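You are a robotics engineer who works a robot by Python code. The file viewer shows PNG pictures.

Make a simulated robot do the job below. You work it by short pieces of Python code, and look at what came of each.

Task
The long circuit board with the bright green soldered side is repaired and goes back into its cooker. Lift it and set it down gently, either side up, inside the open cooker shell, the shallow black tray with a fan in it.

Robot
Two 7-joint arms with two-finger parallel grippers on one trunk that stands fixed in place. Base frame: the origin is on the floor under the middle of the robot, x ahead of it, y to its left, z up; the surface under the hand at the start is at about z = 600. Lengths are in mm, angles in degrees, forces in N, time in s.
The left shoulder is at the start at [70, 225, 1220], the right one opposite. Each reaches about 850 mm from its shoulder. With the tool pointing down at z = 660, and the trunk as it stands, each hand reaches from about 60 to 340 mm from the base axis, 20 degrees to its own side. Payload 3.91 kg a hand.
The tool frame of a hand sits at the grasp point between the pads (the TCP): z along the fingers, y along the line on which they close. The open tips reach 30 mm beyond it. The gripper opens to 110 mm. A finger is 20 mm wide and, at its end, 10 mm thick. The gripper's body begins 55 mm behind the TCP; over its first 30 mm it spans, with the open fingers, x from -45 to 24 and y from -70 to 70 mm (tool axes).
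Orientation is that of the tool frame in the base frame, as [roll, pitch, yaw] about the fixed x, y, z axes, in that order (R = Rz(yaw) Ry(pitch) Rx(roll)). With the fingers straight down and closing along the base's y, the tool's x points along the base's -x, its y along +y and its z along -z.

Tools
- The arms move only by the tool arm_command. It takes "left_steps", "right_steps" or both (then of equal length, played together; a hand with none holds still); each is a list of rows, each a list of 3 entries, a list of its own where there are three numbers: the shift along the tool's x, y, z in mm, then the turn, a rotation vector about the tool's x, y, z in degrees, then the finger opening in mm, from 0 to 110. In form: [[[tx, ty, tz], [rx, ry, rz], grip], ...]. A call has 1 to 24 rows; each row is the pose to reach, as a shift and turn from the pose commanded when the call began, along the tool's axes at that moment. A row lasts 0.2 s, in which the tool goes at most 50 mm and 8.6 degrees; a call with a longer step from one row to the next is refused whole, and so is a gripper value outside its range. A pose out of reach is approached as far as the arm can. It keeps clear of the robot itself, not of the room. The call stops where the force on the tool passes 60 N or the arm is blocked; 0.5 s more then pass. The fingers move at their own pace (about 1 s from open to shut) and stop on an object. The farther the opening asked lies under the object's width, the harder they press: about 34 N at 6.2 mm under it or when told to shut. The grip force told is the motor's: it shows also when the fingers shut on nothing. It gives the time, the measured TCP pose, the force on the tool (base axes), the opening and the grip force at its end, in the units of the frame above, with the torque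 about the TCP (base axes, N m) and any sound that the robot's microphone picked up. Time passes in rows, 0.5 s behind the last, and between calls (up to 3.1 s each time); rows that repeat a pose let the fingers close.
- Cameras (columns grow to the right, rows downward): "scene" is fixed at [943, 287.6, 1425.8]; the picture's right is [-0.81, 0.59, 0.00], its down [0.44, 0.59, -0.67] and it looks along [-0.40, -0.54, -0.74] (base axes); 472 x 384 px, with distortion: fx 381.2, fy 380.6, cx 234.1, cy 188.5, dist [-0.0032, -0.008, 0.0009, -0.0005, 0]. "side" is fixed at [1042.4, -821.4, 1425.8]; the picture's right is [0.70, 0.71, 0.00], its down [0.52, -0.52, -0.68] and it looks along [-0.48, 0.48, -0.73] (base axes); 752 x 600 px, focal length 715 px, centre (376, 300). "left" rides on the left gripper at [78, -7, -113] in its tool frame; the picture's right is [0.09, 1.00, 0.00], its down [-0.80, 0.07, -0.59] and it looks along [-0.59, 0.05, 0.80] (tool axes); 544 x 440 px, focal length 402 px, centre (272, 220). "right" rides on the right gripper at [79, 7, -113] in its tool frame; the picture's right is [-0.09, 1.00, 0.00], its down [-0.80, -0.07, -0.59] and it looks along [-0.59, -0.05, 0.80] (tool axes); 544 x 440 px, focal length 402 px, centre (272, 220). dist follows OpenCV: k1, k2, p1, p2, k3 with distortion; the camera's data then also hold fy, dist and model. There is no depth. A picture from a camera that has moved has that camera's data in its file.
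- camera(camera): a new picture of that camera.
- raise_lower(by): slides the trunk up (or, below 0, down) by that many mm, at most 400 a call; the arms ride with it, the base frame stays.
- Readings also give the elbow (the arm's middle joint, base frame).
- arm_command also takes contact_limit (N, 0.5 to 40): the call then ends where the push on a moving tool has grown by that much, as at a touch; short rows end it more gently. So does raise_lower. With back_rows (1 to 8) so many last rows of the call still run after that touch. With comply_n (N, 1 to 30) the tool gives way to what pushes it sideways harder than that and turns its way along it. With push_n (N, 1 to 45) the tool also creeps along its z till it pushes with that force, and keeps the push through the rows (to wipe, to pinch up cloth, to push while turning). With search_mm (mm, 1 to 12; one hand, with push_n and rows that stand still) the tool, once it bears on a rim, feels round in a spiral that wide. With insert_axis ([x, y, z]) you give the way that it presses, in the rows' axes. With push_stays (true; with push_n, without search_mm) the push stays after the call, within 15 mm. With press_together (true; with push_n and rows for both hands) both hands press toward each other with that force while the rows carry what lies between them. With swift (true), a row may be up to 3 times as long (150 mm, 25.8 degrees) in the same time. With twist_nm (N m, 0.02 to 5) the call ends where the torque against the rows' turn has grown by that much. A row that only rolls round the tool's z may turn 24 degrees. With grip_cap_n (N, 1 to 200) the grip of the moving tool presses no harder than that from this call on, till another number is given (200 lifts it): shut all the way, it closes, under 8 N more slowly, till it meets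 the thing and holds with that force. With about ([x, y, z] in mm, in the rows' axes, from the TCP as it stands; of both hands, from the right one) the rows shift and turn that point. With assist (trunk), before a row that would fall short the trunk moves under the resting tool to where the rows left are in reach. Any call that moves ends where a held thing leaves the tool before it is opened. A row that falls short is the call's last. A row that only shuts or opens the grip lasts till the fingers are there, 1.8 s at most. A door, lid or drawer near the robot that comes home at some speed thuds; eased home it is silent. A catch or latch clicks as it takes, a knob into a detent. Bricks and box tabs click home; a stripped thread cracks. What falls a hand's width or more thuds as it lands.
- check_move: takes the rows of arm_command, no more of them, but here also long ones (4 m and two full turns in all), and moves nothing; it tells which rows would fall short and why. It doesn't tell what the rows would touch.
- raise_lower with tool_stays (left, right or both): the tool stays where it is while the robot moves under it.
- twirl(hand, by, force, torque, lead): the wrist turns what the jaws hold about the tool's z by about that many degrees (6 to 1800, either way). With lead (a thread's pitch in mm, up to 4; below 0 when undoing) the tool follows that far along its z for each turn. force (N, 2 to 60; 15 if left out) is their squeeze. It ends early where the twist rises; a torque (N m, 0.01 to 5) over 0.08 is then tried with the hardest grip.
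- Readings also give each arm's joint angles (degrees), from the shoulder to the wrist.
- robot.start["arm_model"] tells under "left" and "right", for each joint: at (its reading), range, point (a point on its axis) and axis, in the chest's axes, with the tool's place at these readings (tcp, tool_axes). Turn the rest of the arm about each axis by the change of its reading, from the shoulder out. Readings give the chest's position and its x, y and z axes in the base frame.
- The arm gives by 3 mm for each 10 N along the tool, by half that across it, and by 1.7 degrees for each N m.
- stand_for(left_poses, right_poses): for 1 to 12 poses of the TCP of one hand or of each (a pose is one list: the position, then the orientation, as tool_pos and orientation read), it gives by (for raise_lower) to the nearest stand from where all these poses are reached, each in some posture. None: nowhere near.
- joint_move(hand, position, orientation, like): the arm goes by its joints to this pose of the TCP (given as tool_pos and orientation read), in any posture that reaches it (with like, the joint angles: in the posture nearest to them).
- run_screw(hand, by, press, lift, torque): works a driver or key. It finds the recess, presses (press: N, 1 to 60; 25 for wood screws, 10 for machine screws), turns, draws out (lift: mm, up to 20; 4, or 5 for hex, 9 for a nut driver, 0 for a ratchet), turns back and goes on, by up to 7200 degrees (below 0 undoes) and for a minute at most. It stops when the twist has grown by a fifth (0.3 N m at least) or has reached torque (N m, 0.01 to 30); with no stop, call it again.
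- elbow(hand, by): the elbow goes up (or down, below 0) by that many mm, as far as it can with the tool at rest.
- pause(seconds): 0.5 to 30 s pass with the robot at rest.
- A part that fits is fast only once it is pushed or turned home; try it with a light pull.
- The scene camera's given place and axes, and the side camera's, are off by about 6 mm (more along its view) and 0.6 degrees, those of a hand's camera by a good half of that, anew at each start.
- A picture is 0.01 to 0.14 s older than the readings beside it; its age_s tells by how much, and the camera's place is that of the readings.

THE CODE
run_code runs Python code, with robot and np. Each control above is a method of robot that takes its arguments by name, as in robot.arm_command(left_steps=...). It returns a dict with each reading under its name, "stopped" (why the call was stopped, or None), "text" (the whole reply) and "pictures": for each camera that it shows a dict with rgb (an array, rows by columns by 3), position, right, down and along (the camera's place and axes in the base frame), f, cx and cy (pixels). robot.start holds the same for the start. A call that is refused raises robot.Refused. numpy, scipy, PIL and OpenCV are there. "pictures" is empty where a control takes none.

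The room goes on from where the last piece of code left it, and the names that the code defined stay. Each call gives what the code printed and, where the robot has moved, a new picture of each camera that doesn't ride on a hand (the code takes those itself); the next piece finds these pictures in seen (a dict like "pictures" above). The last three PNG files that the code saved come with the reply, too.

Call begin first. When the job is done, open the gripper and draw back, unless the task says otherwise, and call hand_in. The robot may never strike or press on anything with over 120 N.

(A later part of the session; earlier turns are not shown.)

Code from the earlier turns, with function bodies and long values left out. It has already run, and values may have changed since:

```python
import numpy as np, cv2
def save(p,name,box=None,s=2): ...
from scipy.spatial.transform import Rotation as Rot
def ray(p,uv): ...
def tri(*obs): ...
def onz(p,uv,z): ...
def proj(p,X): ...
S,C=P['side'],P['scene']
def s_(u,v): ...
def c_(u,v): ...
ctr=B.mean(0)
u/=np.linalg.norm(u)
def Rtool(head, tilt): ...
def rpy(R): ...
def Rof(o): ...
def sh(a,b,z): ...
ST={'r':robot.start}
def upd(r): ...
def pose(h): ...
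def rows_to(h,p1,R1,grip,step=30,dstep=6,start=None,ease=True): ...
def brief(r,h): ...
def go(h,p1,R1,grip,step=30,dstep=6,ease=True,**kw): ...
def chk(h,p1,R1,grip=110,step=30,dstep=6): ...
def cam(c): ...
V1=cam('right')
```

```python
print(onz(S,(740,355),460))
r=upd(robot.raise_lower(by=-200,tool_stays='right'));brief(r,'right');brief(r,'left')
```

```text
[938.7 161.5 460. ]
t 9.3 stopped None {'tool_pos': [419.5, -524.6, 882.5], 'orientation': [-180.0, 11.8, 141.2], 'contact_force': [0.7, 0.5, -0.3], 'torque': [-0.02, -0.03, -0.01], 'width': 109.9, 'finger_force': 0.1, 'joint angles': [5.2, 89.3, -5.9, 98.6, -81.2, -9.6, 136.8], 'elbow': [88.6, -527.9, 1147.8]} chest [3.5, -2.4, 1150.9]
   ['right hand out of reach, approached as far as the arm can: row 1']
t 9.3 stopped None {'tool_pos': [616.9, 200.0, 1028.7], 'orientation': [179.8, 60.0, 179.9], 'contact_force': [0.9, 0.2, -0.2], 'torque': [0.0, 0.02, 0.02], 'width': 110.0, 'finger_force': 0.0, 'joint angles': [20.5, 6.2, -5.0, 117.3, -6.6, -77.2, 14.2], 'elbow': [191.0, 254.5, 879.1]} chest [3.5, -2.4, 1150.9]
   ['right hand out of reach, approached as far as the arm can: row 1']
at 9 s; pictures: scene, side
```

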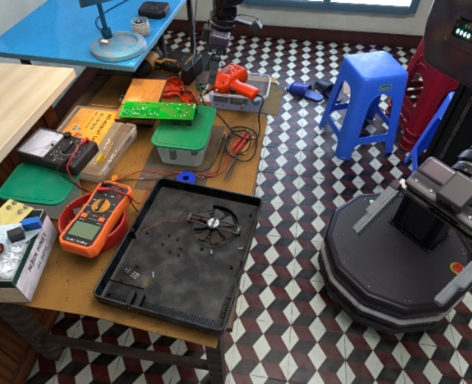

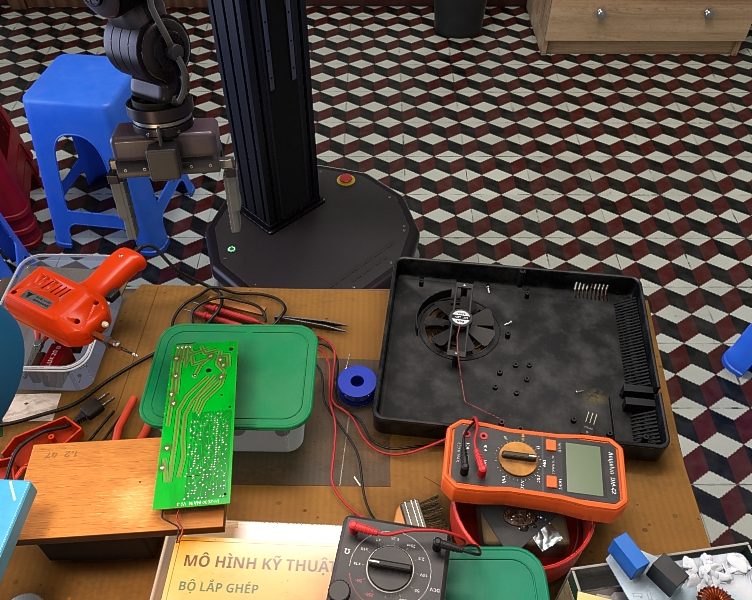

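```python
from scipy.optimize import least_squares
AM=robot.start['arm_model']
def fk(h,q,chest):
    m=AM[h];R=np.eye(3);t=np.zeros(3);pts=[]
    for i in range(7):
        a=np.array(m['axis'][i]);a=a/np.linalg.norm(a);p=np.array(m['point'][i])
        pts.append(R@p+t)
        Ri=Rot.from_rotvec(a*np.radians(q[i]-m['at'][i])).as_matrix()
        t=R@(p-Ri@p)+t;R=R@Ri
    CA=np.array(robot.start['chest axes']).T
    tcp=CA@(R@np.array(m['tcp'])+t)+chest
    return tcp,CA@R@np.array(m['tool_axes']).T,[CA@p+chest for p in pts]
r=ST['r'];T,R_,pts=fk('right',r['right_joint angles'],np.array(r['chest position']));print(T,rpy(R_),pts[3],pts[5])
def ik(h,p,R,cz,q0,margin=3):
    rg=np.array(AM[h]['range']);ch=np.array([3.5,-2.4,cz])
    lo,hi=rg[:,0]+margin,rg[:,1]-margin
    q0=np.clip(q0,lo+.01,hi-.01)
    def f(q):
        T,Rr,_=fk(h,q,ch)
        return np.r_[T-p,Rot.from_matrix(R.T@Rr).as_rotvec(degrees=True)*5,(q-q0)*0.01]
    s=least_squares(f,q0,bounds=(lo,hi));e=f(s.x)
    return s.x.round(1),round(np.linalg.norm(e[:3]),1),round(np.linalg.norm(e[3:6])/5,1),fk(h,s.x,ch)[2][3].round()
q0=np.array(r['right_joint angles'])
for tilt in [20,30,40]:
  for cz in [1000,900,820]:
    print('tilt',tilt,'cz',cz)
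    print('  pick',ik('right',ctr-25*u+[0,0,12],Rtool(-39.2,tilt),cz,q0))
    print('  lift',ik('right',ctr-25*u+[0,0,90],Rtool(-39.2,tilt),cz,q0))
    print('  plc1',ik('right',sh(262,100,645),Rtool(-51.6,tilt),cz,q0))
    print('  plc2',ik('right',sh(255,105,645),Rtool(-35,tilt),cz,q0))
    print('  plc3',ik('right',sh(120,235,645),Rtool(38.4,tilt),cz,q0))
```

```text
[ 416.69757826 -523.5469323   883.85473096] [179.97, 12.0, 141.11] [  90.70899329 -524.53352821 1147.15626559] [ 385.89009034 -498.80743232 1069.70481128]
tilt 20 cz 1000
  pick (array([ 50.5,  62.6, -25.8,  53.9, -79.9, -36.3, 101.4]), np.float64(0.0), np.float64(0.0), array([ 194., -487.,  921.]))
  lift (array([-42.2, 122.6,  16.9,  67.5, -54.7,  19.3, 136.5]), np.float64(0.0), np.float64(0.0), array([ 196., -474., 1111.]))
  plc1 (array([ 70.8, -10.6, -23.6,   7. ,  -0. , -68.8,  70.7]), np.float64(11.1), np.float64(1.3), array([ 353., -162.,  921.]))
  plc2 (array([ 68.8,  -5.8, -26.6,  12.6, -16.9, -66.1,  69.3]), np.float64(0.0), np.float64(0.0), array([ 354., -185.,  909.]))
  plc3 (array([ 66.7,  17.5,   2.6,  12.3, -45.4, -60.3, -11.6]), np.float64(0.0), np.float64(0.0), array([ 341., -315.,  905.]))
tilt 20 cz 900
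  pick (array([-39.9, 123.5,  16.8,  66.8, -57.2,  20.6, 135.3]), np.float64(0.0), np.float64(0.0), array([ 194., -472., 1019.]))
  lift (array([-34.4, 128.8,  15.9,  61.6, -64.9,  27.2, 130.8]), np.float64(0.0), np.float64(0.0), array([ 195., -455., 1048.]))
  plc1 (array([ 77.2,  -8. , -23.3,  13.3, -17.2, -80.8,  83.4]), np.float64(0.0), np.float64(0.0), array([ 363., -175.,  852.]))
  plc2 (array([ 73.8,  -1.9, -24.4,  22.6, -42.2, -77.4,  89.4]), np.float64(0.0), np.float64(0.0), array([ 363., -207.,  834.]))
  plc3 (array([ 76.1,  20. ,  -2.6,  13.1, -65.4, -63.6,   8.8]), np.float64(0.0), np.float64(0.0), array([ 349., -326.,  852.]))
tilt 20 cz 820
  pick (array([-34.3, 128.9,  15.9,  61.5, -65. ,  27.4, 130.7]), np.float64(0.0), np.float64(0.0), array([ 195., -455.,  969.]))
  lift (array([-32.8, 138.1,  10.5,  51.9, -69. ,  40. , 126.1]), np.float64(0.0), np.float64(0.0), array([ 209., -422.,  999.]))
  plc1 (array([ 82.7,  -7.2, -19.1,  16.4, -25. , -89.2,  87.7]), np.float64(0.0), np.float64(0.0), array([ 367., -181.,  801.]))
  plc2 (array([ 79.7,  -2.8, -16.6,  23.5, -47. , -86.7,  90.1]), np.float64(0.0), np.float64(0.0), array([ 368., -204.,  786.]))
  plc3 (array([ 105. ,   20.7, -131.9,   28.4,  -61. ,   47.4,   72.4]), np.float64(0.0), np.float64(0.0), array([ 350., -317.,  882.]))
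tilt 30 cz 1000
  pick (array([ 34.1,  69.4, -20.2,  70.2, -67.8, -33.4, 106. ]), np.float64(0.0), np.float64(0.0), array([ 149., -503.,  918.]))
  lift (array([ 47.5,  69.8, -21.5,  69.2, -81. , -36.2, 109.2]), np.float64(0.0), np.float64(0.0), array([ 164., -504.,  939.]))
  plc1 (array([ 69.6, -12.1, -35.9,   7.1,  -0.1, -66.6,  78.2]), np.float64(5.1), np.float64(0.6), array([ 349., -150.,  914.]))
  plc2 (array([ 65.8,  -0. , -47.3,  25.1, -33.9, -61.9,  97.2]), np.float64(0.0), np.float64(0.0), array([ 350., -210.,  890.]))
  plc3 (array([ 78.1,  27.9, -93.7,  25.3, -52.2,  22.3,  55.4]), np.float64(0.0), np.float64(0.0), array([ 339., -347.,  943.]))
tilt 30 cz 900
  pick (array([-30.9, 115.9,  14.8,  77.9, -53.9,   4.5, 136.5]), np.float64(0.0), np.float64(0.0), array([ 157., -492., 1007.]))
  lift (array([-24.6, 120.4,  15.9,  74.3, -61.9,  10.1, 133.8]), np.float64(0.0), np.float64(0.0), array([ 153., -481., 1034.]))
  plc1 (array([ 74.1,  -5.4, -36.1,  21.6, -30.6, -80.3, 101.8]), np.float64(0.0), np.float64(0.0), array([ 361., -185.,  834.]))
  plc2 (array([ 71.1,   2.3, -38.9,  33.3, -51.3, -72.9, 106.6]), np.float64(0.0), np.float64(0.0), array([ 359., -224.,  818.]))
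  plc3 (array([ 79.3,  30.2, -55.9,  26.1, -73.1,  -7.3,  38.9]), np.float64(0.0), np.float64(0.0), array([ 335., -361.,  862.]))
tilt 30 cz 820
  pick (array([-24.5, 120.5,  16. ,  74.2, -62.1,  10.3, 133.7]), np.float64(0.0), np.float64(0.0), array([ 153., -480.,  955.]))
  lift (array([-22.5, 127.8,  17. ,  66.5, -68.1,  18.5, 130. ]), np.float64(0.0), np.float64(0.0), array([ 160., -458.,  987.]))
  plc1 (array([ 79.4,  -5.2, -29.3,  24.4, -37. , -88.9, 103. ]), np.float64(0.0), np.float64(0.0), array([ 366., -188.,  782.]))
  plc2 (array([ 76.8,   0.5, -28.9,  33.1, -58.6, -82.2, 106.9]), np.float64(0.0), np.float64(0.0), array([ 366., -218.,  768.]))
  plc3 (array([ 87.9,  28.8, -52.9,  22.4, -81. , -12. ,  39.7]), np.float64(0.0), np.float64(0.0), array([ 341., -355.,  822.]))
tilt 40 cz 1000
  pick (array([ 17.9,  76.2, -16.2,  81.8, -51.7, -32.4, 109.4]), np.float64(0.0), np.float64(0.0), array([ 112., -515.,  933.]))
  lift (array([ 27.7,  77.2, -12.9,  82.6, -66.1, -34. , 112.1]), np.float64(0.0), np.float64(0.0), array([ 121., -516.,  946.]))
  plc1 (array([ 68.1, -13.4, -48.9,   7.1,  -0.3, -65.5,  86.5]), np.float64(2.1), np.float64(0.2), array([ 343., -140.,  905.]))
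  plc2 (array([ 64.5,   4.3, -62.1,  35. , -33.8, -61.3, 109.5]), np.float64(0.0), np.float64(0.0), array([ 346., -229.,  879.]))
  plc3 (array([ 67.2,  34.9, -65.9,  33.2, -52.5,  11. ,  42.4]), np.float64(0.0), np.float64(0.0), array([ 310., -381.,  909.]))
tilt 40 cz 900
  pick (array([ 32.2,  76.5, -12.9,  82. , -70.5, -35.1, 112.2]), np.float64(0.0), np.float64(0.0), array([ 126., -515.,  848.]))
  lift (array([-15.1, 112.5,  12.7,  84.4, -58.6,  -5.3, 133.9]), np.float64(0.0), np.float64(0.0), array([ 120., -500., 1010.]))
  plc1 (array([ 72.5,  -3.6, -48.3,  27.4, -34.3, -80.2, 112. ]), np.float64(0.0), np.float64(0.0), array([ 359., -191.,  823.]))
  plc2 (array([ 69.1,   6.8, -51.4,  43.9, -50. , -71.7, 115.1]), np.float64(0.0), np.float64(0.0), array([ 355., -245.,  805.]))
  plc3 (array([ 69.5,  38.3, -48.3,  41.8, -66.9,  -3.5,  41.5]), np.float64(0.0), np.float64(0.0), array([ 304., -399.,  827.]))
tilt 40 cz 820
  pick (array([-15. , 112.7,  12.7,  84.3, -58.8,  -5.1, 133.9]), np.float64(0.0), np.float64(0.0), array([ 120., -500.,  931.]))
  lift (array([-13.2, 119.9,  15.9,  78.5, -64.6,   2.8, 132.7]), np.float64(0.0), np.float64(0.0), array([ 124., -482.,  966.]))
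  plc1 (array([ 77.3,  -3.3, -40.2,  30.8, -41.5, -88.6, 112.3]), np.float64(0.0), np.float64(0.0), array([ 365., -194.,  769.]))
  plc2 (array([ 73.9,   4.7, -40.9,  43.9, -60.1, -79.8, 116. ]), np.float64(0.0), np.float64(0.0), array([ 363., -236.,  752.]))
  plc3 (array([ 76.7,  37.9, -43.8,  41.5, -75.9,  -8.7,  43.9]), np.float64(0.0), np.float64(0.0), array([ 312., -398.,  778.]))
at 9 s; pictures: none, as the robot has not moved
```

```python
r=chk('right',[455,-555,830],Rtool(-39.2,35))
if 'every row' in r['text']:
    go('right',[455,-555,830],Rtool(-39.2,35),110)
    r=upd(robot.raise_lower(by=-170,tool_stays='right'));brief(r,'right');brief(r,'left')
    V2=cam('right');save(V2,'a.png',None,2)
```

```text
7 every row is in reach
t 11.9 stopped None {'tool_pos': [453.1, -556.6, 827.4], 'orientation': [-179.9, 35.1, 140.7], 'contact_force': [0.2, 0.0, -0.4], 'torque': [0.0, 0.03, -0.01], 'width': 109.9, 'finger_force': 0.0, 'joint angles': [3.2, 99.0, -29.1, 105.3, -40.0, -25.5, 137.8], 'elbow': [84.2, -519.6, 1181.6]} chest [3.8, -1.8, 1147.3]
   ["right joints allow a turn about the tool's z of: [30.0, -350.0]"]
t 15.0 stopped None {'tool_pos': [454.9, -555.9, 829.1], 'orientation': [-179.9, 35.2, 140.7], 'contact_force': [0.0, -0.3, 0.7], 'torque': [-0.01, -0.02, 0.01], 'width': 109.9, 'finger_force': 0.1, 'joint angles': [14.3, 116.3, -20.3, 110.7, -56.9, -7.5, 147.4], 'elbow': [57.3, -495.7, 1104.5]} chest [3.1, 0.1, 978.8]
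t 15.0 stopped None {'tool_pos': [617.4, 202.4, 859.7], 'orientation': [179.8, 60.1, 179.9], 'contact_force': [0.1, -0.3, -0.1], 'torque': [-0.01, 0.0, -0.01], 'width': 110.0, 'finger_force': 0.0, 'joint angles': [20.9, 6.1, -5.0, 117.1, -6.8, -77.4, 14.4], 'elbow': [192.8, 256.0, 706.9]} chest [3.1, 0.1, 978.8]
at 15 s; pictures: scene, side, a.png
```

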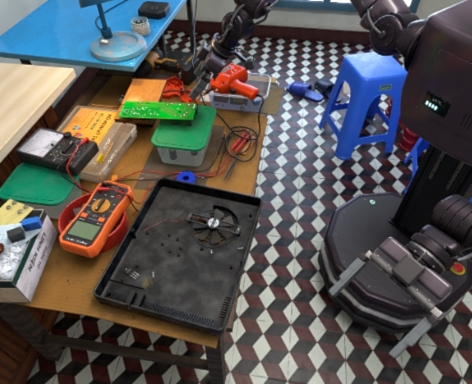

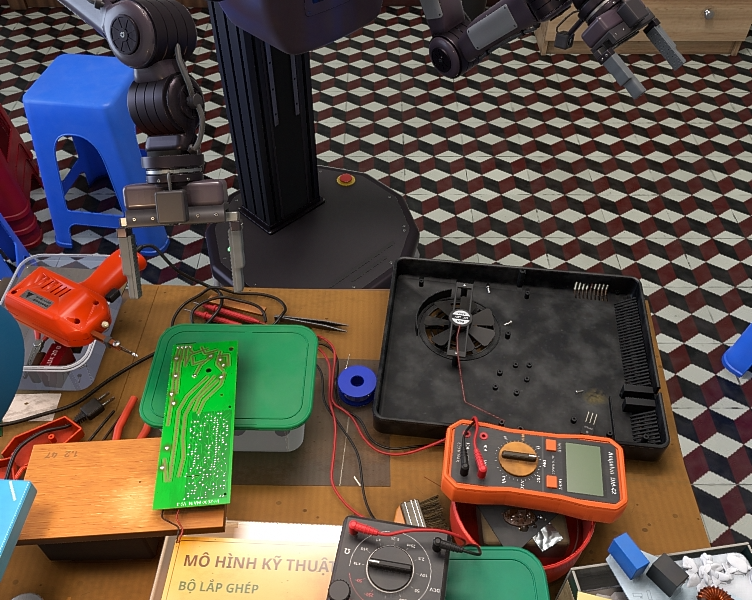

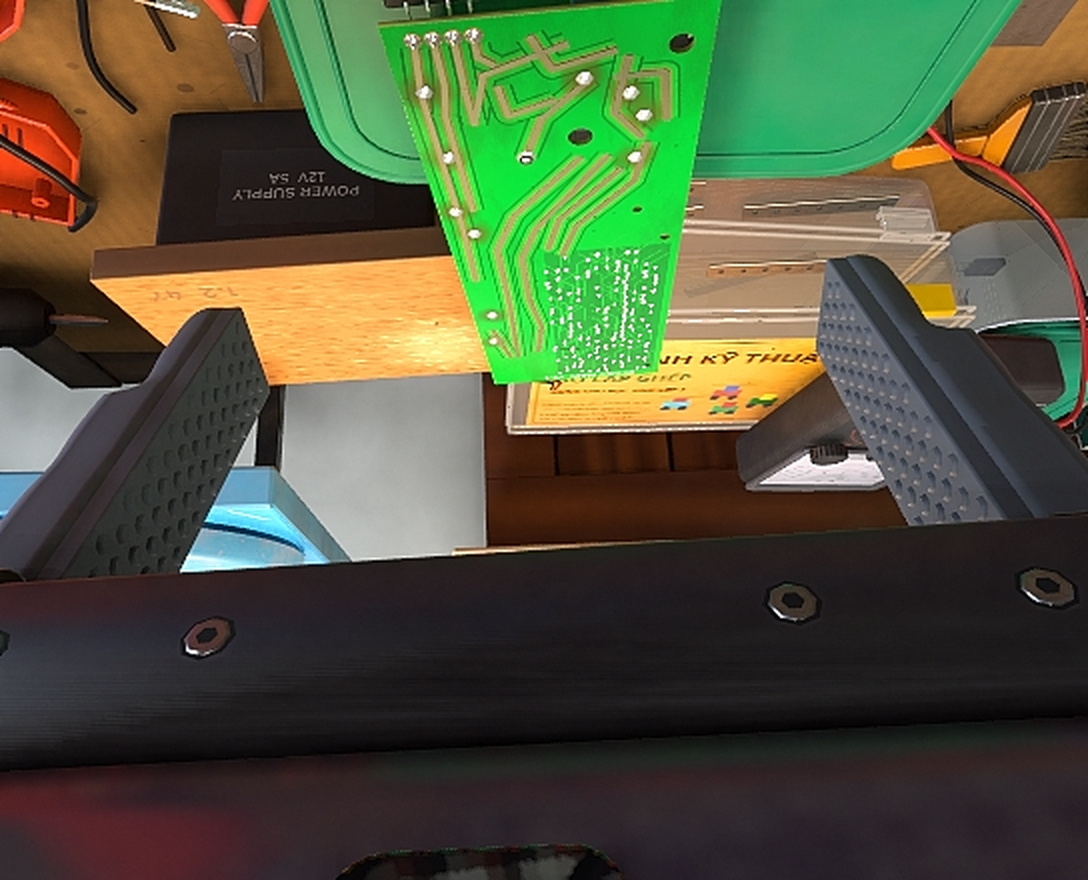

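```python
h2=lambda u,v:(u/2,v/2)
s3=lambda u,v:(u/3,250+v/3)
feat={'nl':((454,231),(380,27),(518,283)),'hole1':((652,247),(681,43),(693,296)),'hole2':((585,317),(580,136),(626,361)),'pad':((546,332),(526,158),(583,377)),'padF':((514,514),(493,341),(487,652)),'padE':((515,485),(492,315),(500,594)),'sh':((652,410),(664,236),(689,470))}
for k,(a,b,c) in feat.items():
    print(k,tri((V1,h2(*a)),(V2,h2(*b))),tri((V1,h2(*a)),(V2,h2(*b)),(S,s3(*c))))
for z in [710,715,720]:
    print(z,[onz(V1,h2(*x),z) for x in [(454,231),(677,214)]],[onz(V2,h2(*x),z) for x in [(380,27),(495,383),(657,371)]])
p,R=pose('right')
for y in (-55,55):
    for x in (-10,10): print(x,y,2*proj(V2,p+R@np.array([x,y,30])))
```

```text
nl (array([ 447.3, -597.9,  718.3]), [0.5, 0.5]) (array([ 448. , -598.8,  716.9]), [0.5, 0.6, 0.1])
hole1 (array([ 505.5, -550. ,  717.5]), [0.3, 0.3]) (array([ 506.1, -550.2,  716.8]), [0.2, 0.4, 0.2])
hole2 (array([ 512.7, -590.7,  718. ]), [0.3, 0.3]) (array([ 513.9, -591.1,  716.7]), [0.2, 0.7, 0.8])
pad (array([ 505.3, -605.9,  721. ]), [0.3, 0.3]) (array([ 508.5, -608.4,  717.1]), [0.5, 0.9, 0.7])
padF (array([ 585.5, -706.3,  719.8]), [0.3, 0.3]) (array([ 588.3, -707.9,  717.7]), [0.5, 1.3, 1.7])
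padE (array([ 568.9, -688.8,  719.3]), [0.5, 0.5]) (array([ 571.1, -690.3,  717.5]), [0.1, 1.1, 1.2])
sh (array([ 577.2, -606.2,  716.7]), [0.3, 0.3]) (array([ 576.5, -605.4,  717.4]), [0.1, 0.7, 0.6])
710 [array([ 451.1, -602.2,  710. ]), array([ 505.2, -536.4,  710. ])] [array([ 451.5, -604.9,  710. ]), array([ 635.9, -758.8,  710. ]), array([ 690.9, -691.4,  710. ])]
715 [array([ 449.1, -599.5,  715. ]), array([ 502.2, -535. ,  715. ])] [array([ 448.6, -600.8,  715. ]), array([ 627.6, -750.1,  715. ]), array([ 680.9, -684.7,  715. ])]
720 [array([ 447.1, -596.7,  720. ]), array([ 499.2, -533.5,  720. ])] [array([ 445.8, -596.8,  720. ]), array([ 619.2, -741.4,  720. ]), array([ 670.9, -678.1,  720. ])]
-10 -55 [299.8910926  391.46658953]
10 -55 [272.96884664 307.50783649]
-10 55 [821.49448792 352.47904973]
10 55 [833.60844239 262.3002505 ]
at 15 s; pictures: none, as the robot has not moved
```

```python
HEAD=-40.0
ub=np.array([np.cos(np.radians(HEAD)),np.sin(np.radians(HEAD)),0]);nb=np.cross([0,0,1],ub)
cb=np.array([562.6,-640.4,716.5])
Rg=Rtool(HEAD,35)
G=cb-25*ub+1.5*nb-15*Rg[:,2]
print('G',G)
pre=G+[0,0,32]
r=chk('right',pre,Rg)
if 'every row' in r['text']:
    go('right',pre,Rg,110,step=20)
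    V3=cam('right');save(V3,'a.png',None,2)
    save(cam('side'),'b.png',(60,230,340,540),3.5)
```

```text
G [ 537.82229471 -617.6509257   728.78728066]
8 every row is in reach
t 17.5 stopped None {'tool_pos': [537.2, -617.6, 759.7], 'orientation': [-179.9, 34.9, 140.2], 'contact_force': [-0.1, 0.2, 0.6], 'torque': [0.0, 0.01, -0.02], 'width': 109.9, 'finger_force': 0.0, 'joint angles': [-30.6, 113.4, 9.0, 84.8, -45.0, -4.9, 140.7], 'elbow': [149.2, -499.5, 1073.7]} chest [3.6, -0.1, 978.8]
   ["right joints allow a turn about the tool's z of: [40.0, -340.0]"]
at 17 s; pictures: scene, side, a.png, b.png
```

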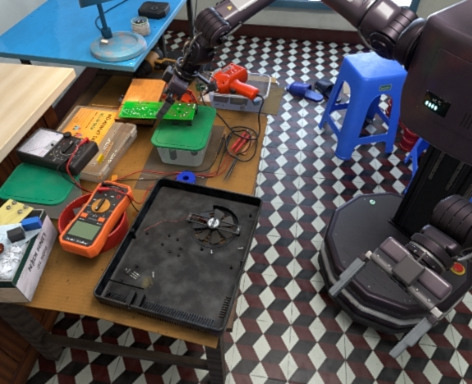

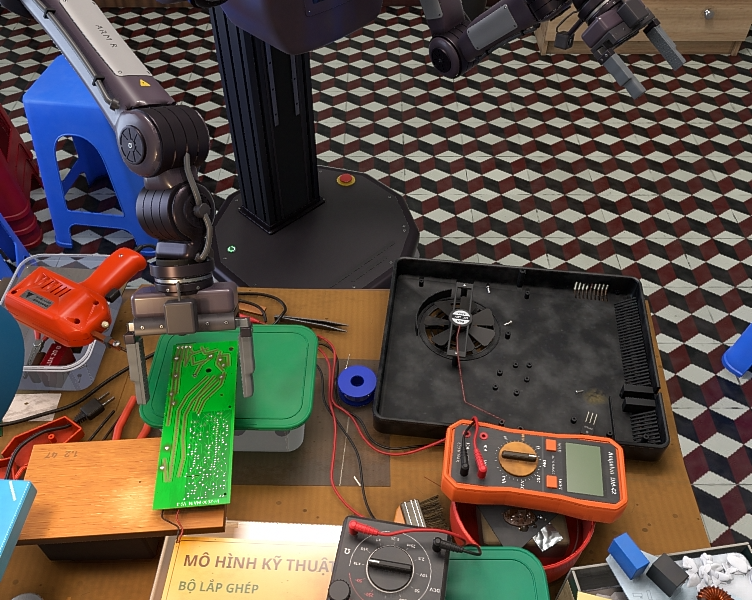

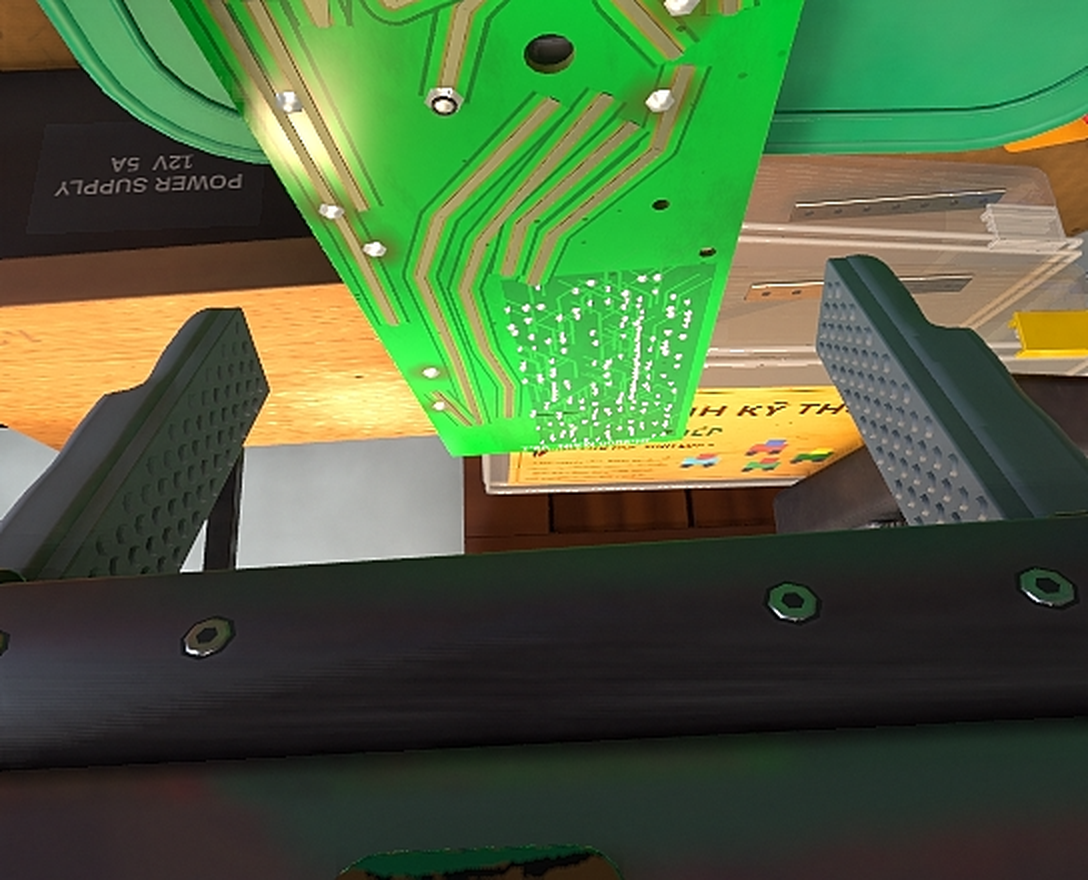

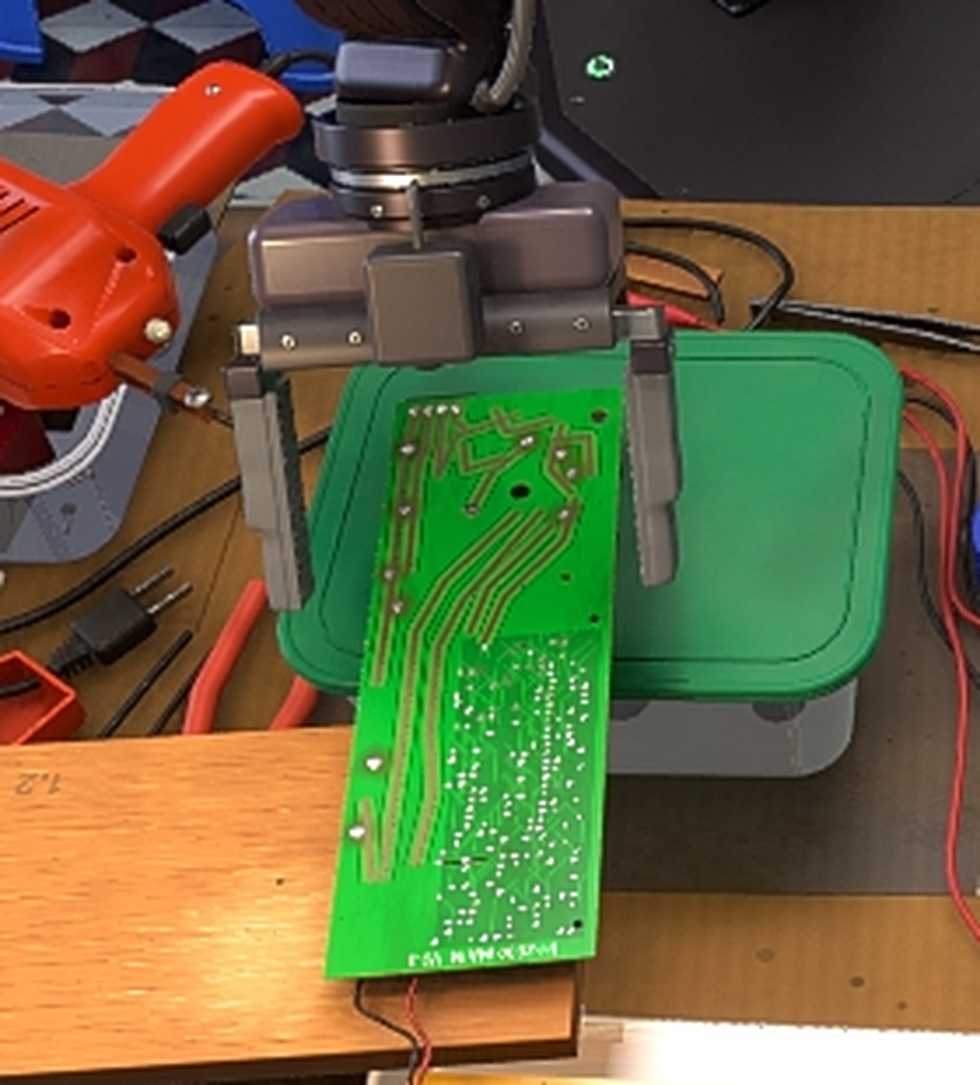

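```python
p,R=pose('right')
for nm,uv in [('l0',(173,0)),('l1',(300,213)),('l2',(449,456)),('r0',(806,0)),('r1',(740,238)),('r2',(684,440))]:
    X=onz(V3,h2(*uv),716.5);print(nm,X,'along',round((X-p)@ub,1),'side',round((X-p)@R[:,1],1))
for k,a,c,d in [('hole2',(585,317),(580,136),(549,53)),('sh',(652,410),(664,236),(707,252))]:
    print(k,tri((V1,h2(*a)),(V2,h2(*c)),(V3,h2(*d))))
```

```text
l0 [ 471.  -617.4  716.5] along -50.8 side -42.2
l1 [ 507.4 -648.4  716.5] along -3.0 side -42.7
l2 [ 624.5 -746.5  716.5] along 149.7 side -42.9
r0 [ 532.5 -558.9  716.5] along -41.3 side 42.1
r1 [ 577.9 -596.5  716.5] along 17.6 side 42.3
r2 [ 679.3 -680.4  716.5] along 149.2 side 42.9
hole2 (array([ 513.7, -590.9,  716.6]), [0.2, 0.9, 1.1])
sh (array([ 577.4, -605.6,  716.5]), [0.3, 1.0, 1.3])
at 17 s; pictures: none, as the robot has not moved
```

```python
G2=G+2.0*nb
go('right',G2,Rg,110,step=6,contact_limit=5)
V4=cam('right');save(V4,'a.png',None,2)
save(cam('side'),'b.png',(60,230,340,540),3.5)
save(cam('scene'),'c.png',(100,40,260,180),6)
r=robot.pause(seconds=2);brief(r,'right');Z0=r
```

```text
t 19.8 stopped None {'tool_pos': [539.6, -615.9, 728.4], 'orientation': [-179.9, 34.9, 140.2], 'contact_force': [0.5, -0.2, 0.5], 'torque': [0.02, 0.0, 0.0], 'width': 109.9, 'finger_force': 0.0, 'joint angles': [-37.1, 113.4, 10.6, 83.9, -40.7, -6.1, 141.9], 'elbow': [159.0, -497.8, 1067.4]} chest [3.6, -0.1, 978.8]
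   ["right joints allow a turn about the tool's z of: [40.0, -350.0]"]
t 21.8 stopped None {'tool_pos': [539.5, -616.0, 728.5], 'orientation': [-179.9, 34.9, 140.2], 'contact_force': [0.4, 0.1, 0.3], 'mean force': [0.07, -0.01, -0.08], 'torque': [0.01, 0.02, 0.03], 'width': 109.9, 'finger_force': 0.1, 'joint angles': [-37.1, 113.4, 10.6, 83.9, -40.7, -6.1, 141.8], 'elbow': [159.0, -497.8, 1067.4]} chest [3.6, -0.2, 978.8]
at 22 s; pictures: scene, side, a.png, b.png, c.png
```

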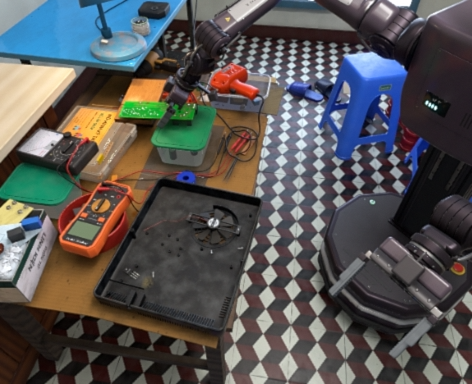

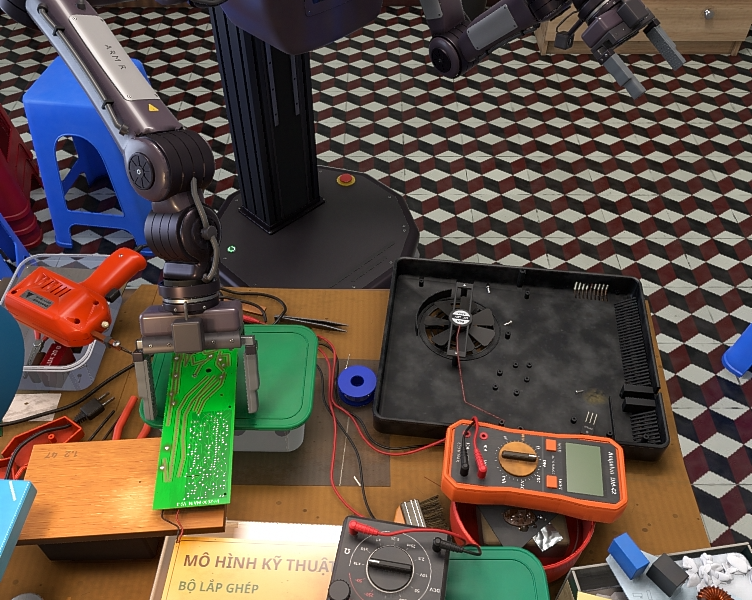

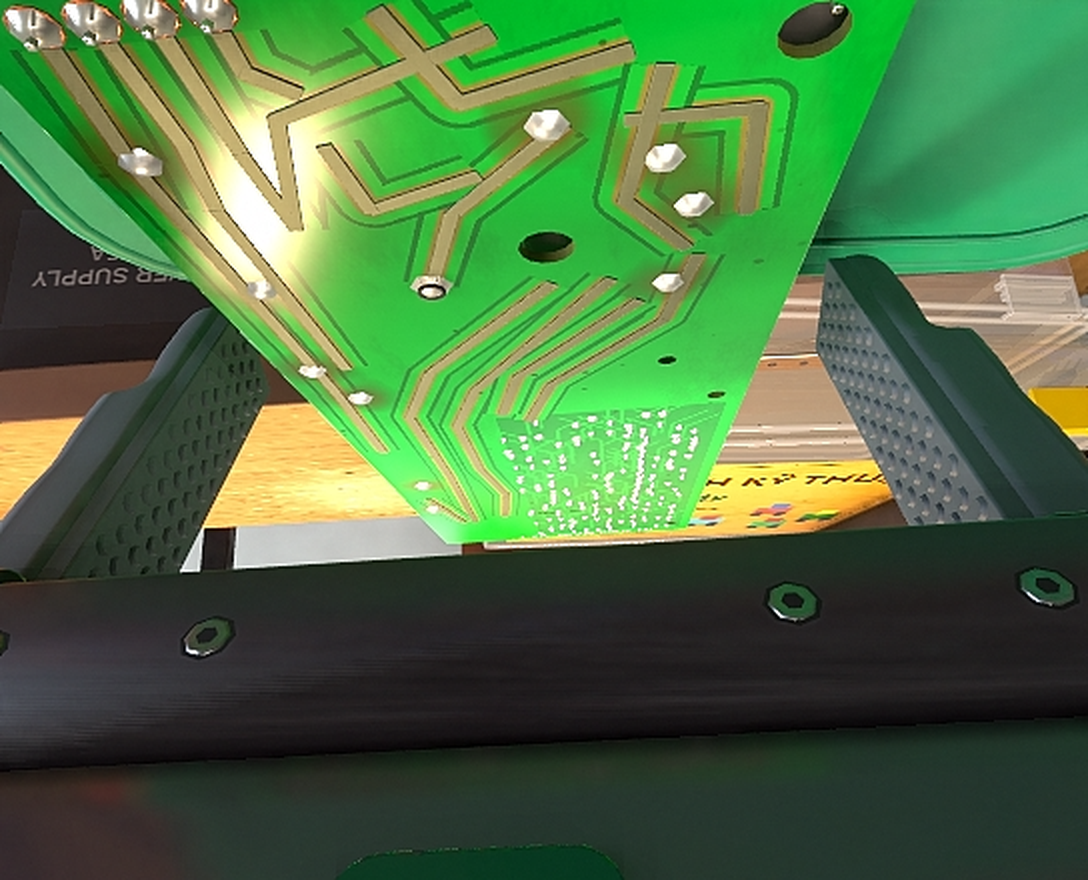

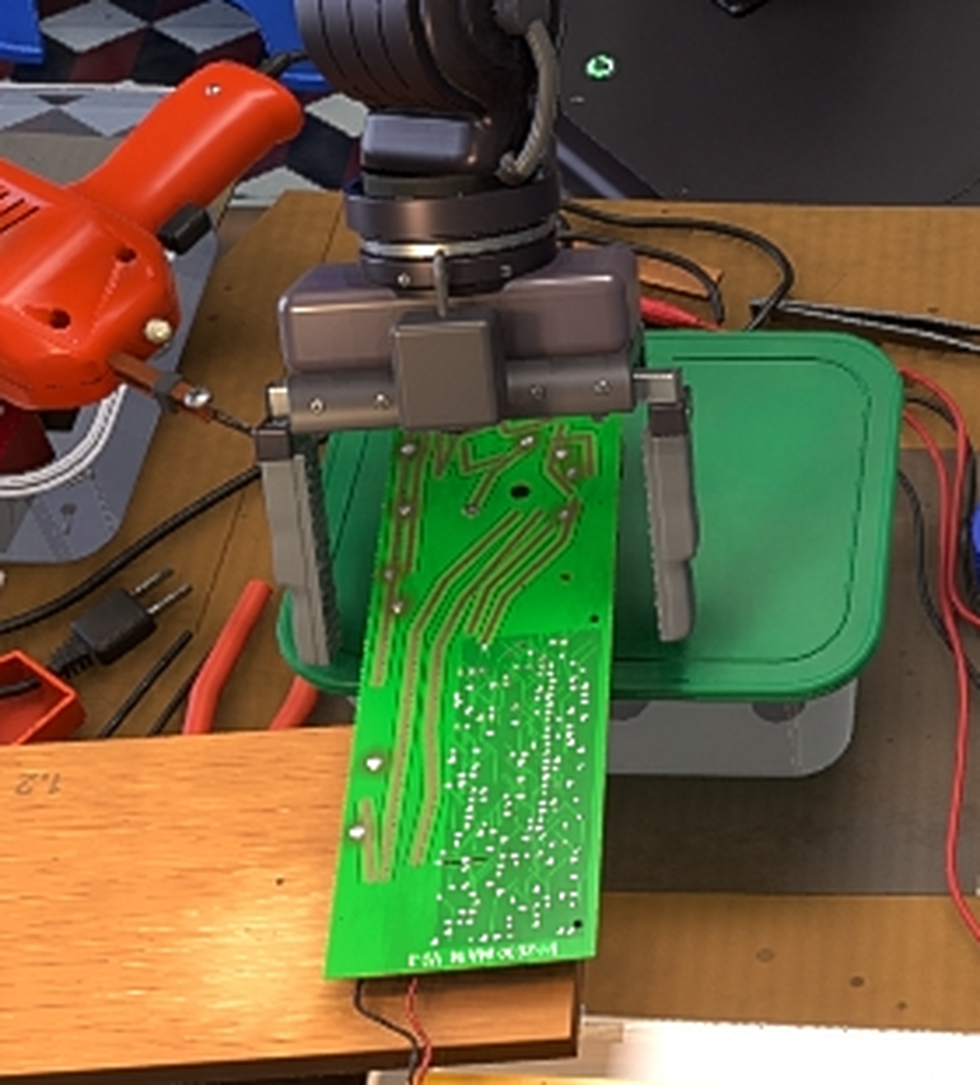

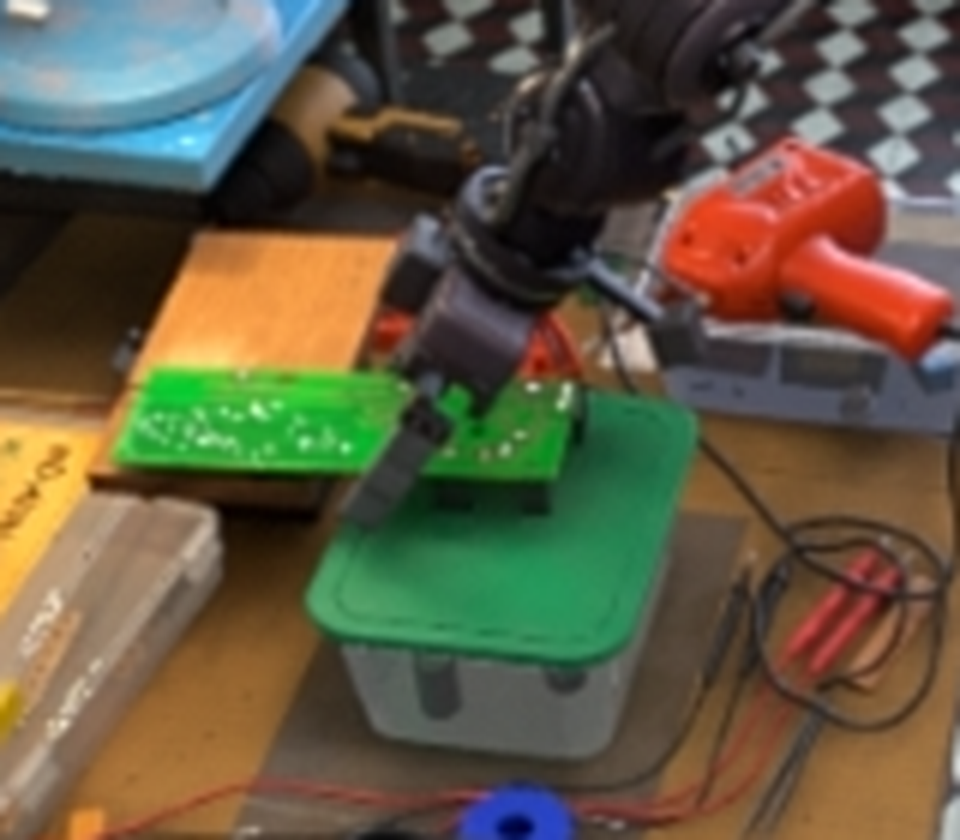

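```python
r=upd(robot.arm_command(right_steps=[[[0,0,0],[0,0,0],93]]*3));brief(r,'right')
V5=cam('right');save(V5,'a.png',None,2)
save(cam('side'),'b.png',(120,330,290,450),6)
```

```text
t 22.9 stopped None {'tool_pos': [539.4, -615.6, 728.4], 'orientation': [-179.8, 35.2, 140.0], 'contact_force': [0.0, 0.4, 0.4], 'mean force': [0.25, -0.02, 0.11], 'torque': [0.01, -0.02, 0.01], 'width': 93.1, 'finger_force': 0.0, 'joint angles': [-37.1, 113.3, 10.7, 84.1, -40.8, -6.6, 142.2], 'elbow': [159.0, -497.8, 1067.4]} chest [3.6, -0.2, 978.8]
   ["right joints allow a turn about the tool's z of: [40.0, -350.0]"]
at 23 s; pictures: scene, side, a.png, b.png
```

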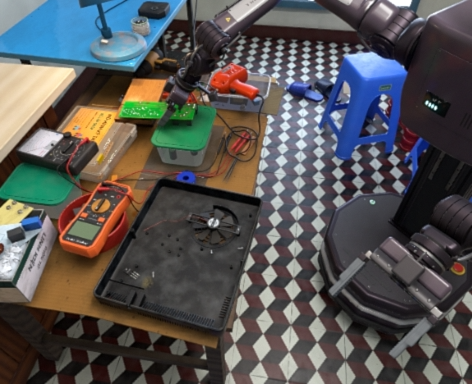

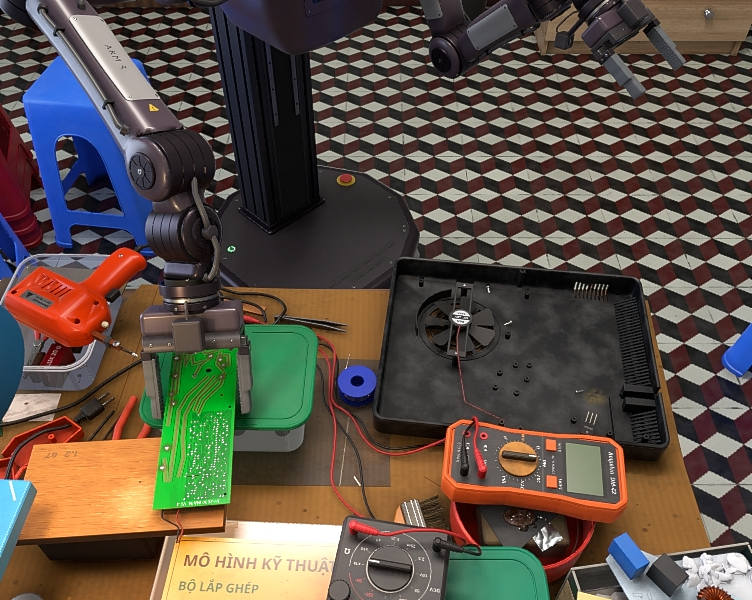

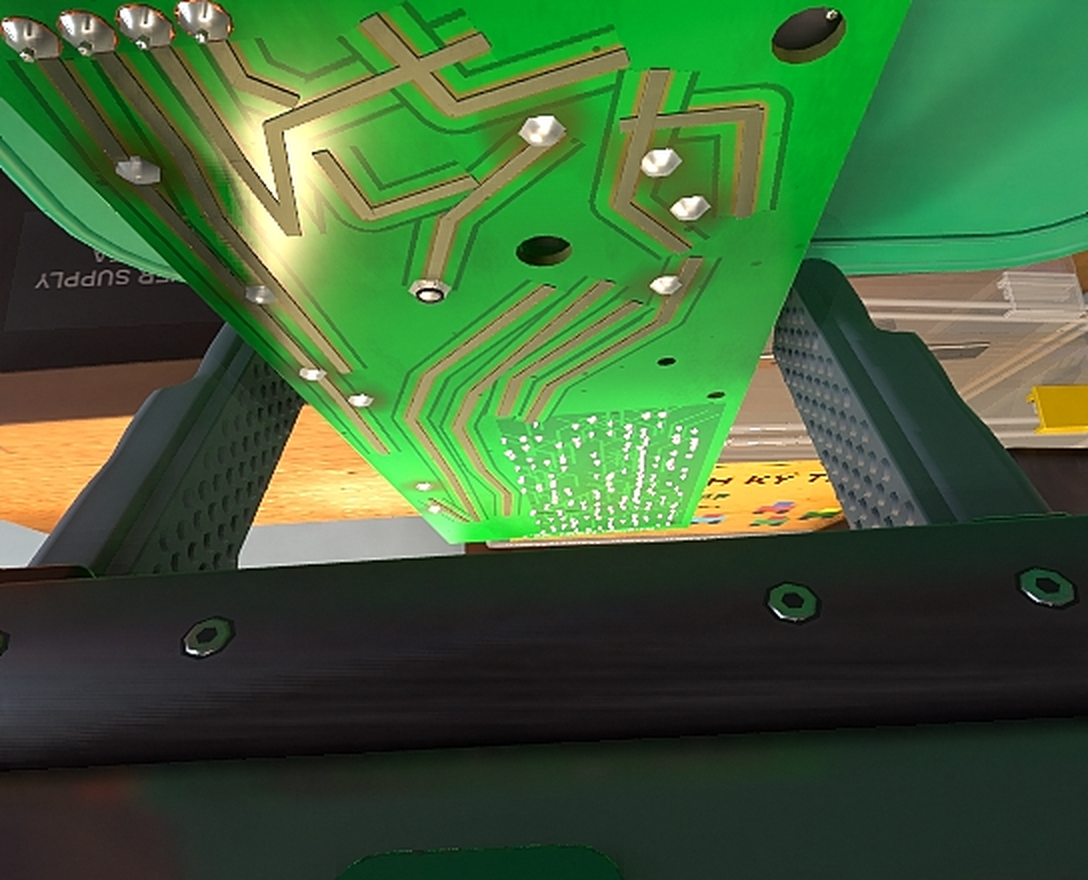

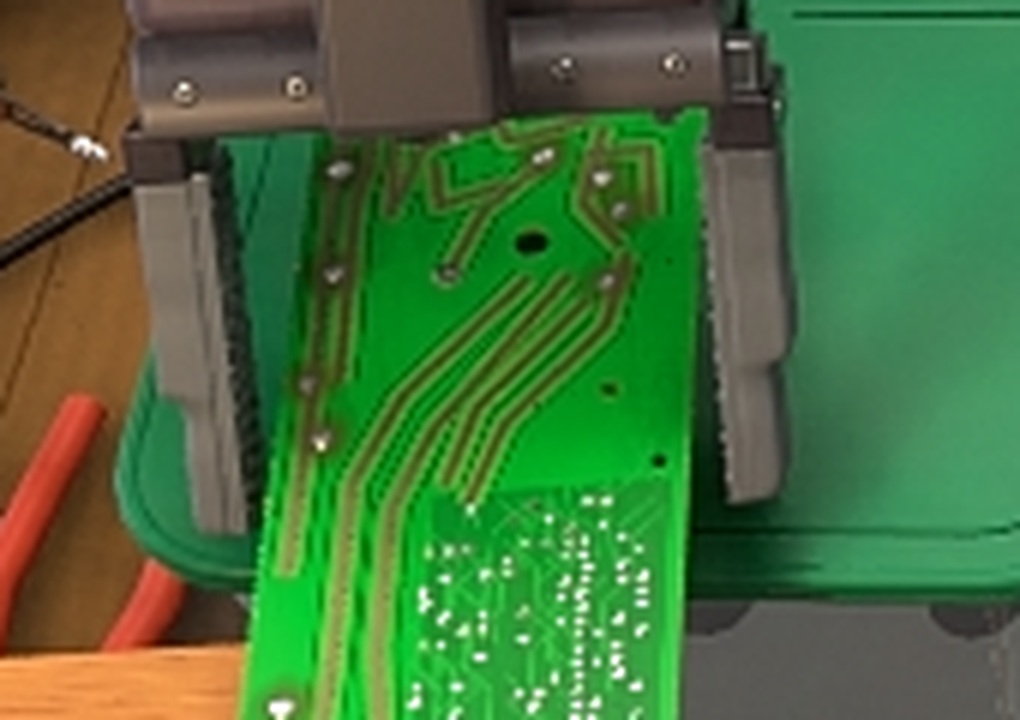

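```python
r=upd(robot.arm_command(right_steps=[[[0,0,0],[0,0,0],72]]*7,grip_cap_n=25));brief(r,'right')
V6=cam('right');save(V6,'a.png',None,2)
save(cam('side'),'b.png',(60,230,340,540),3.5)
```

```text
t 25.1 stopped None {'tool_pos': [539.1, -615.5, 728.8], 'orientation': [-179.8, 35.1, 140.0], 'contact_force': [-0.9, 1.0, 1.6], 'mean force': [-0.03, -0.24, 1.03], 'torque': [-0.04, -0.02, 0.03], 'width': 81.7, 'finger_force': 20.5, 'joint angles': [-37.2, 113.4, 10.7, 84.0, -40.9, -6.4, 142.2], 'elbow': [159.0, -497.8, 1067.4]} chest [3.3, 0.1, 978.8]
   ["right joints allow a turn about the tool's z of: [40.0, -350.0]"]
at 25 s; pictures: scene, side, a.png, b.png
```

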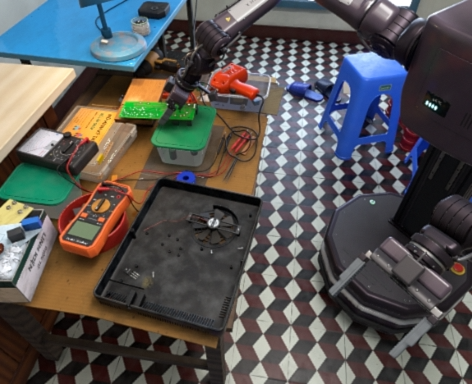

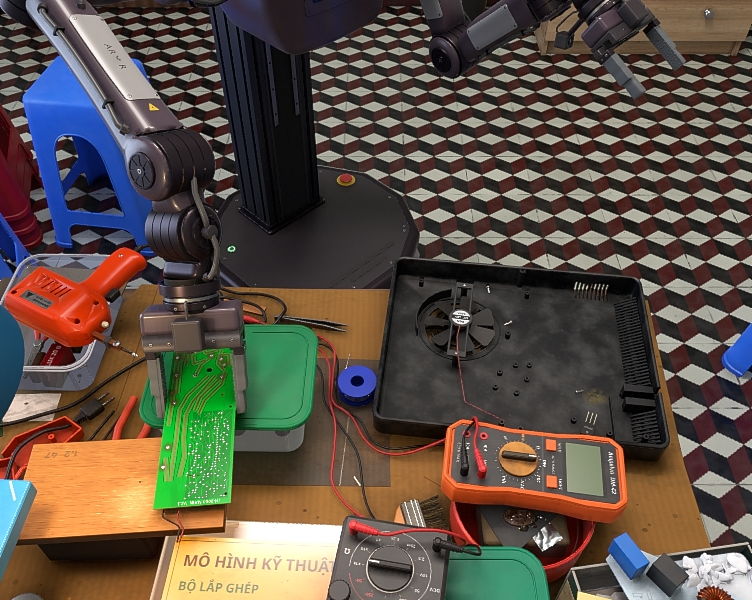

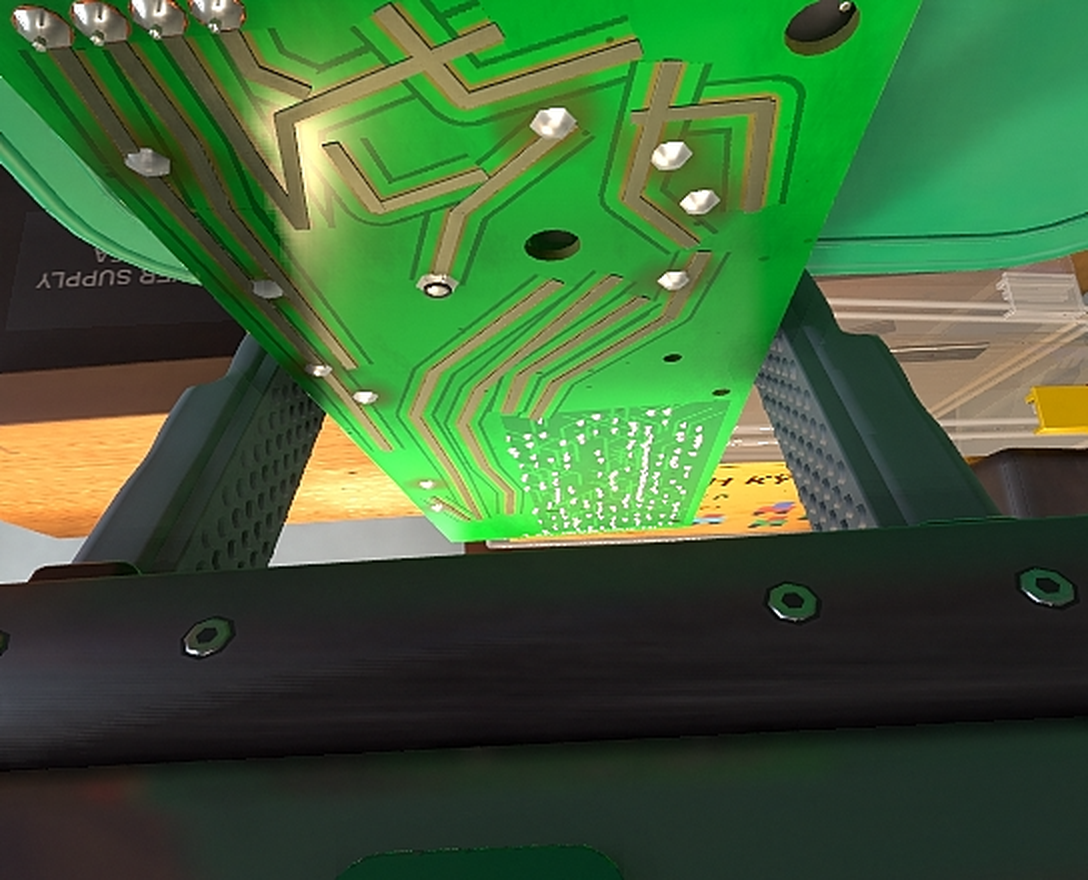

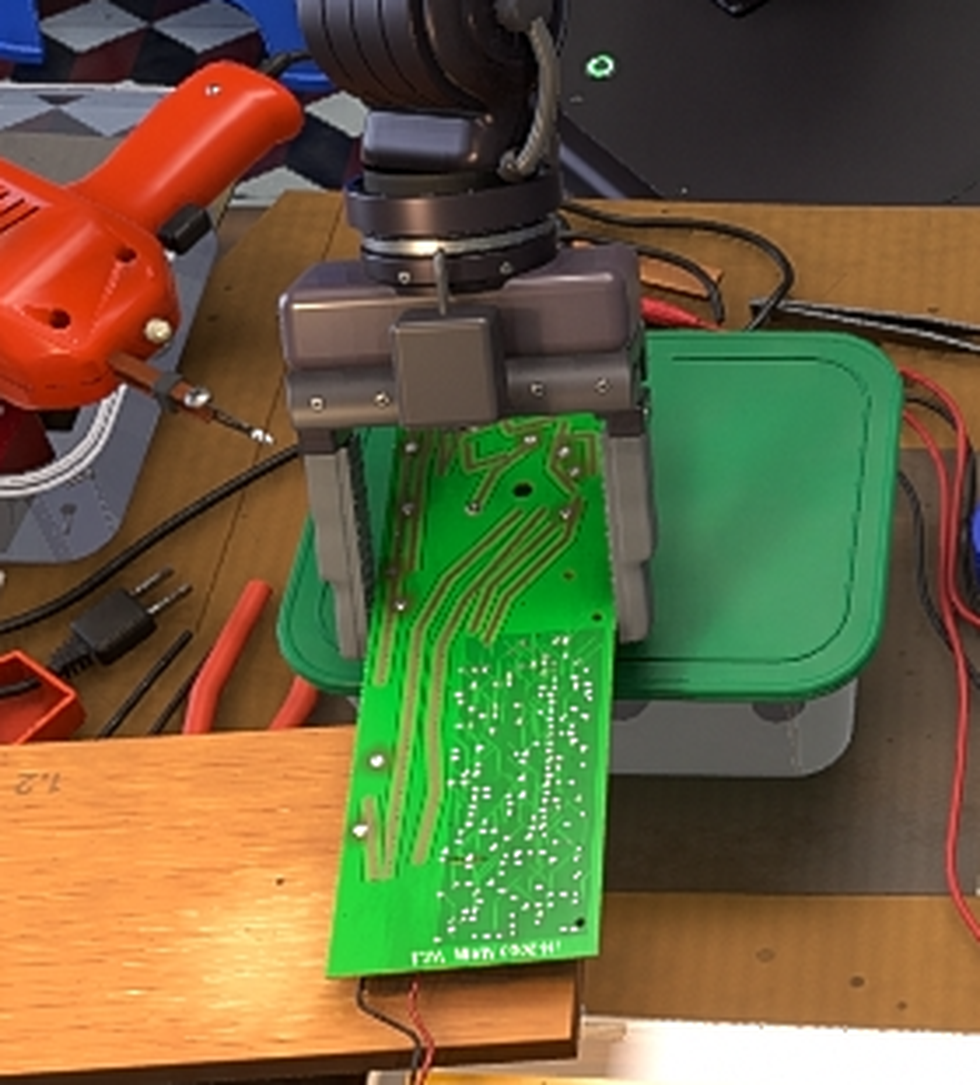

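```python
pG,RG=pose('right')
go('right',pG+[0,0,15],RG,72,step=3)
r=upd(robot.pause(seconds=2));brief(r,'right')
V7=cam('right');save(V7,'a.png',None,2)
save(cam('side'),'b.png',(60,250,340,570),3.5)
save(cam('scene'),'c.png',(100,40,260,180),6)
```

```text
t 27.0 stopped None {'tool_pos': [539.1, -615.6, 744.9], 'orientation': [-179.9, 34.9, 139.8], 'contact_force': [0.9, 0.5, -2.6], 'torque': [0.02, -0.01, -0.01], 'width': 81.7, 'finger_force': 20.7, 'joint angles': [-34.1, 113.2, 10.3, 84.4, -43.3, -5.9, 141.5], 'elbow': [153.6, -499.1, 1067.1]} chest [4.1, -2.4, 978.6]
   ["right joints allow a turn about the tool's z of: [40.0, -340.0]"]
t 29.0 stopped None {'tool_pos': [539.0, -615.5, 744.5], 'orientation': [-179.9, 35.0, 139.9], 'contact_force': [0.4, -1.0, -1.5], 'mean force': [-0.07, -0.08, -1.84], 'torque': [0.0, 0.01, 0.02], 'width': 81.7, 'finger_force': 20.6, 'joint angles': [-34.1, 113.2, 10.3, 84.4, -43.2, -5.9, 141.6], 'elbow': [152.6, -502.3, 1069.0]} chest [4.2, -2.4, 978.6]
at 29 s; pictures: scene, side, a.png, b.png, c.png
```

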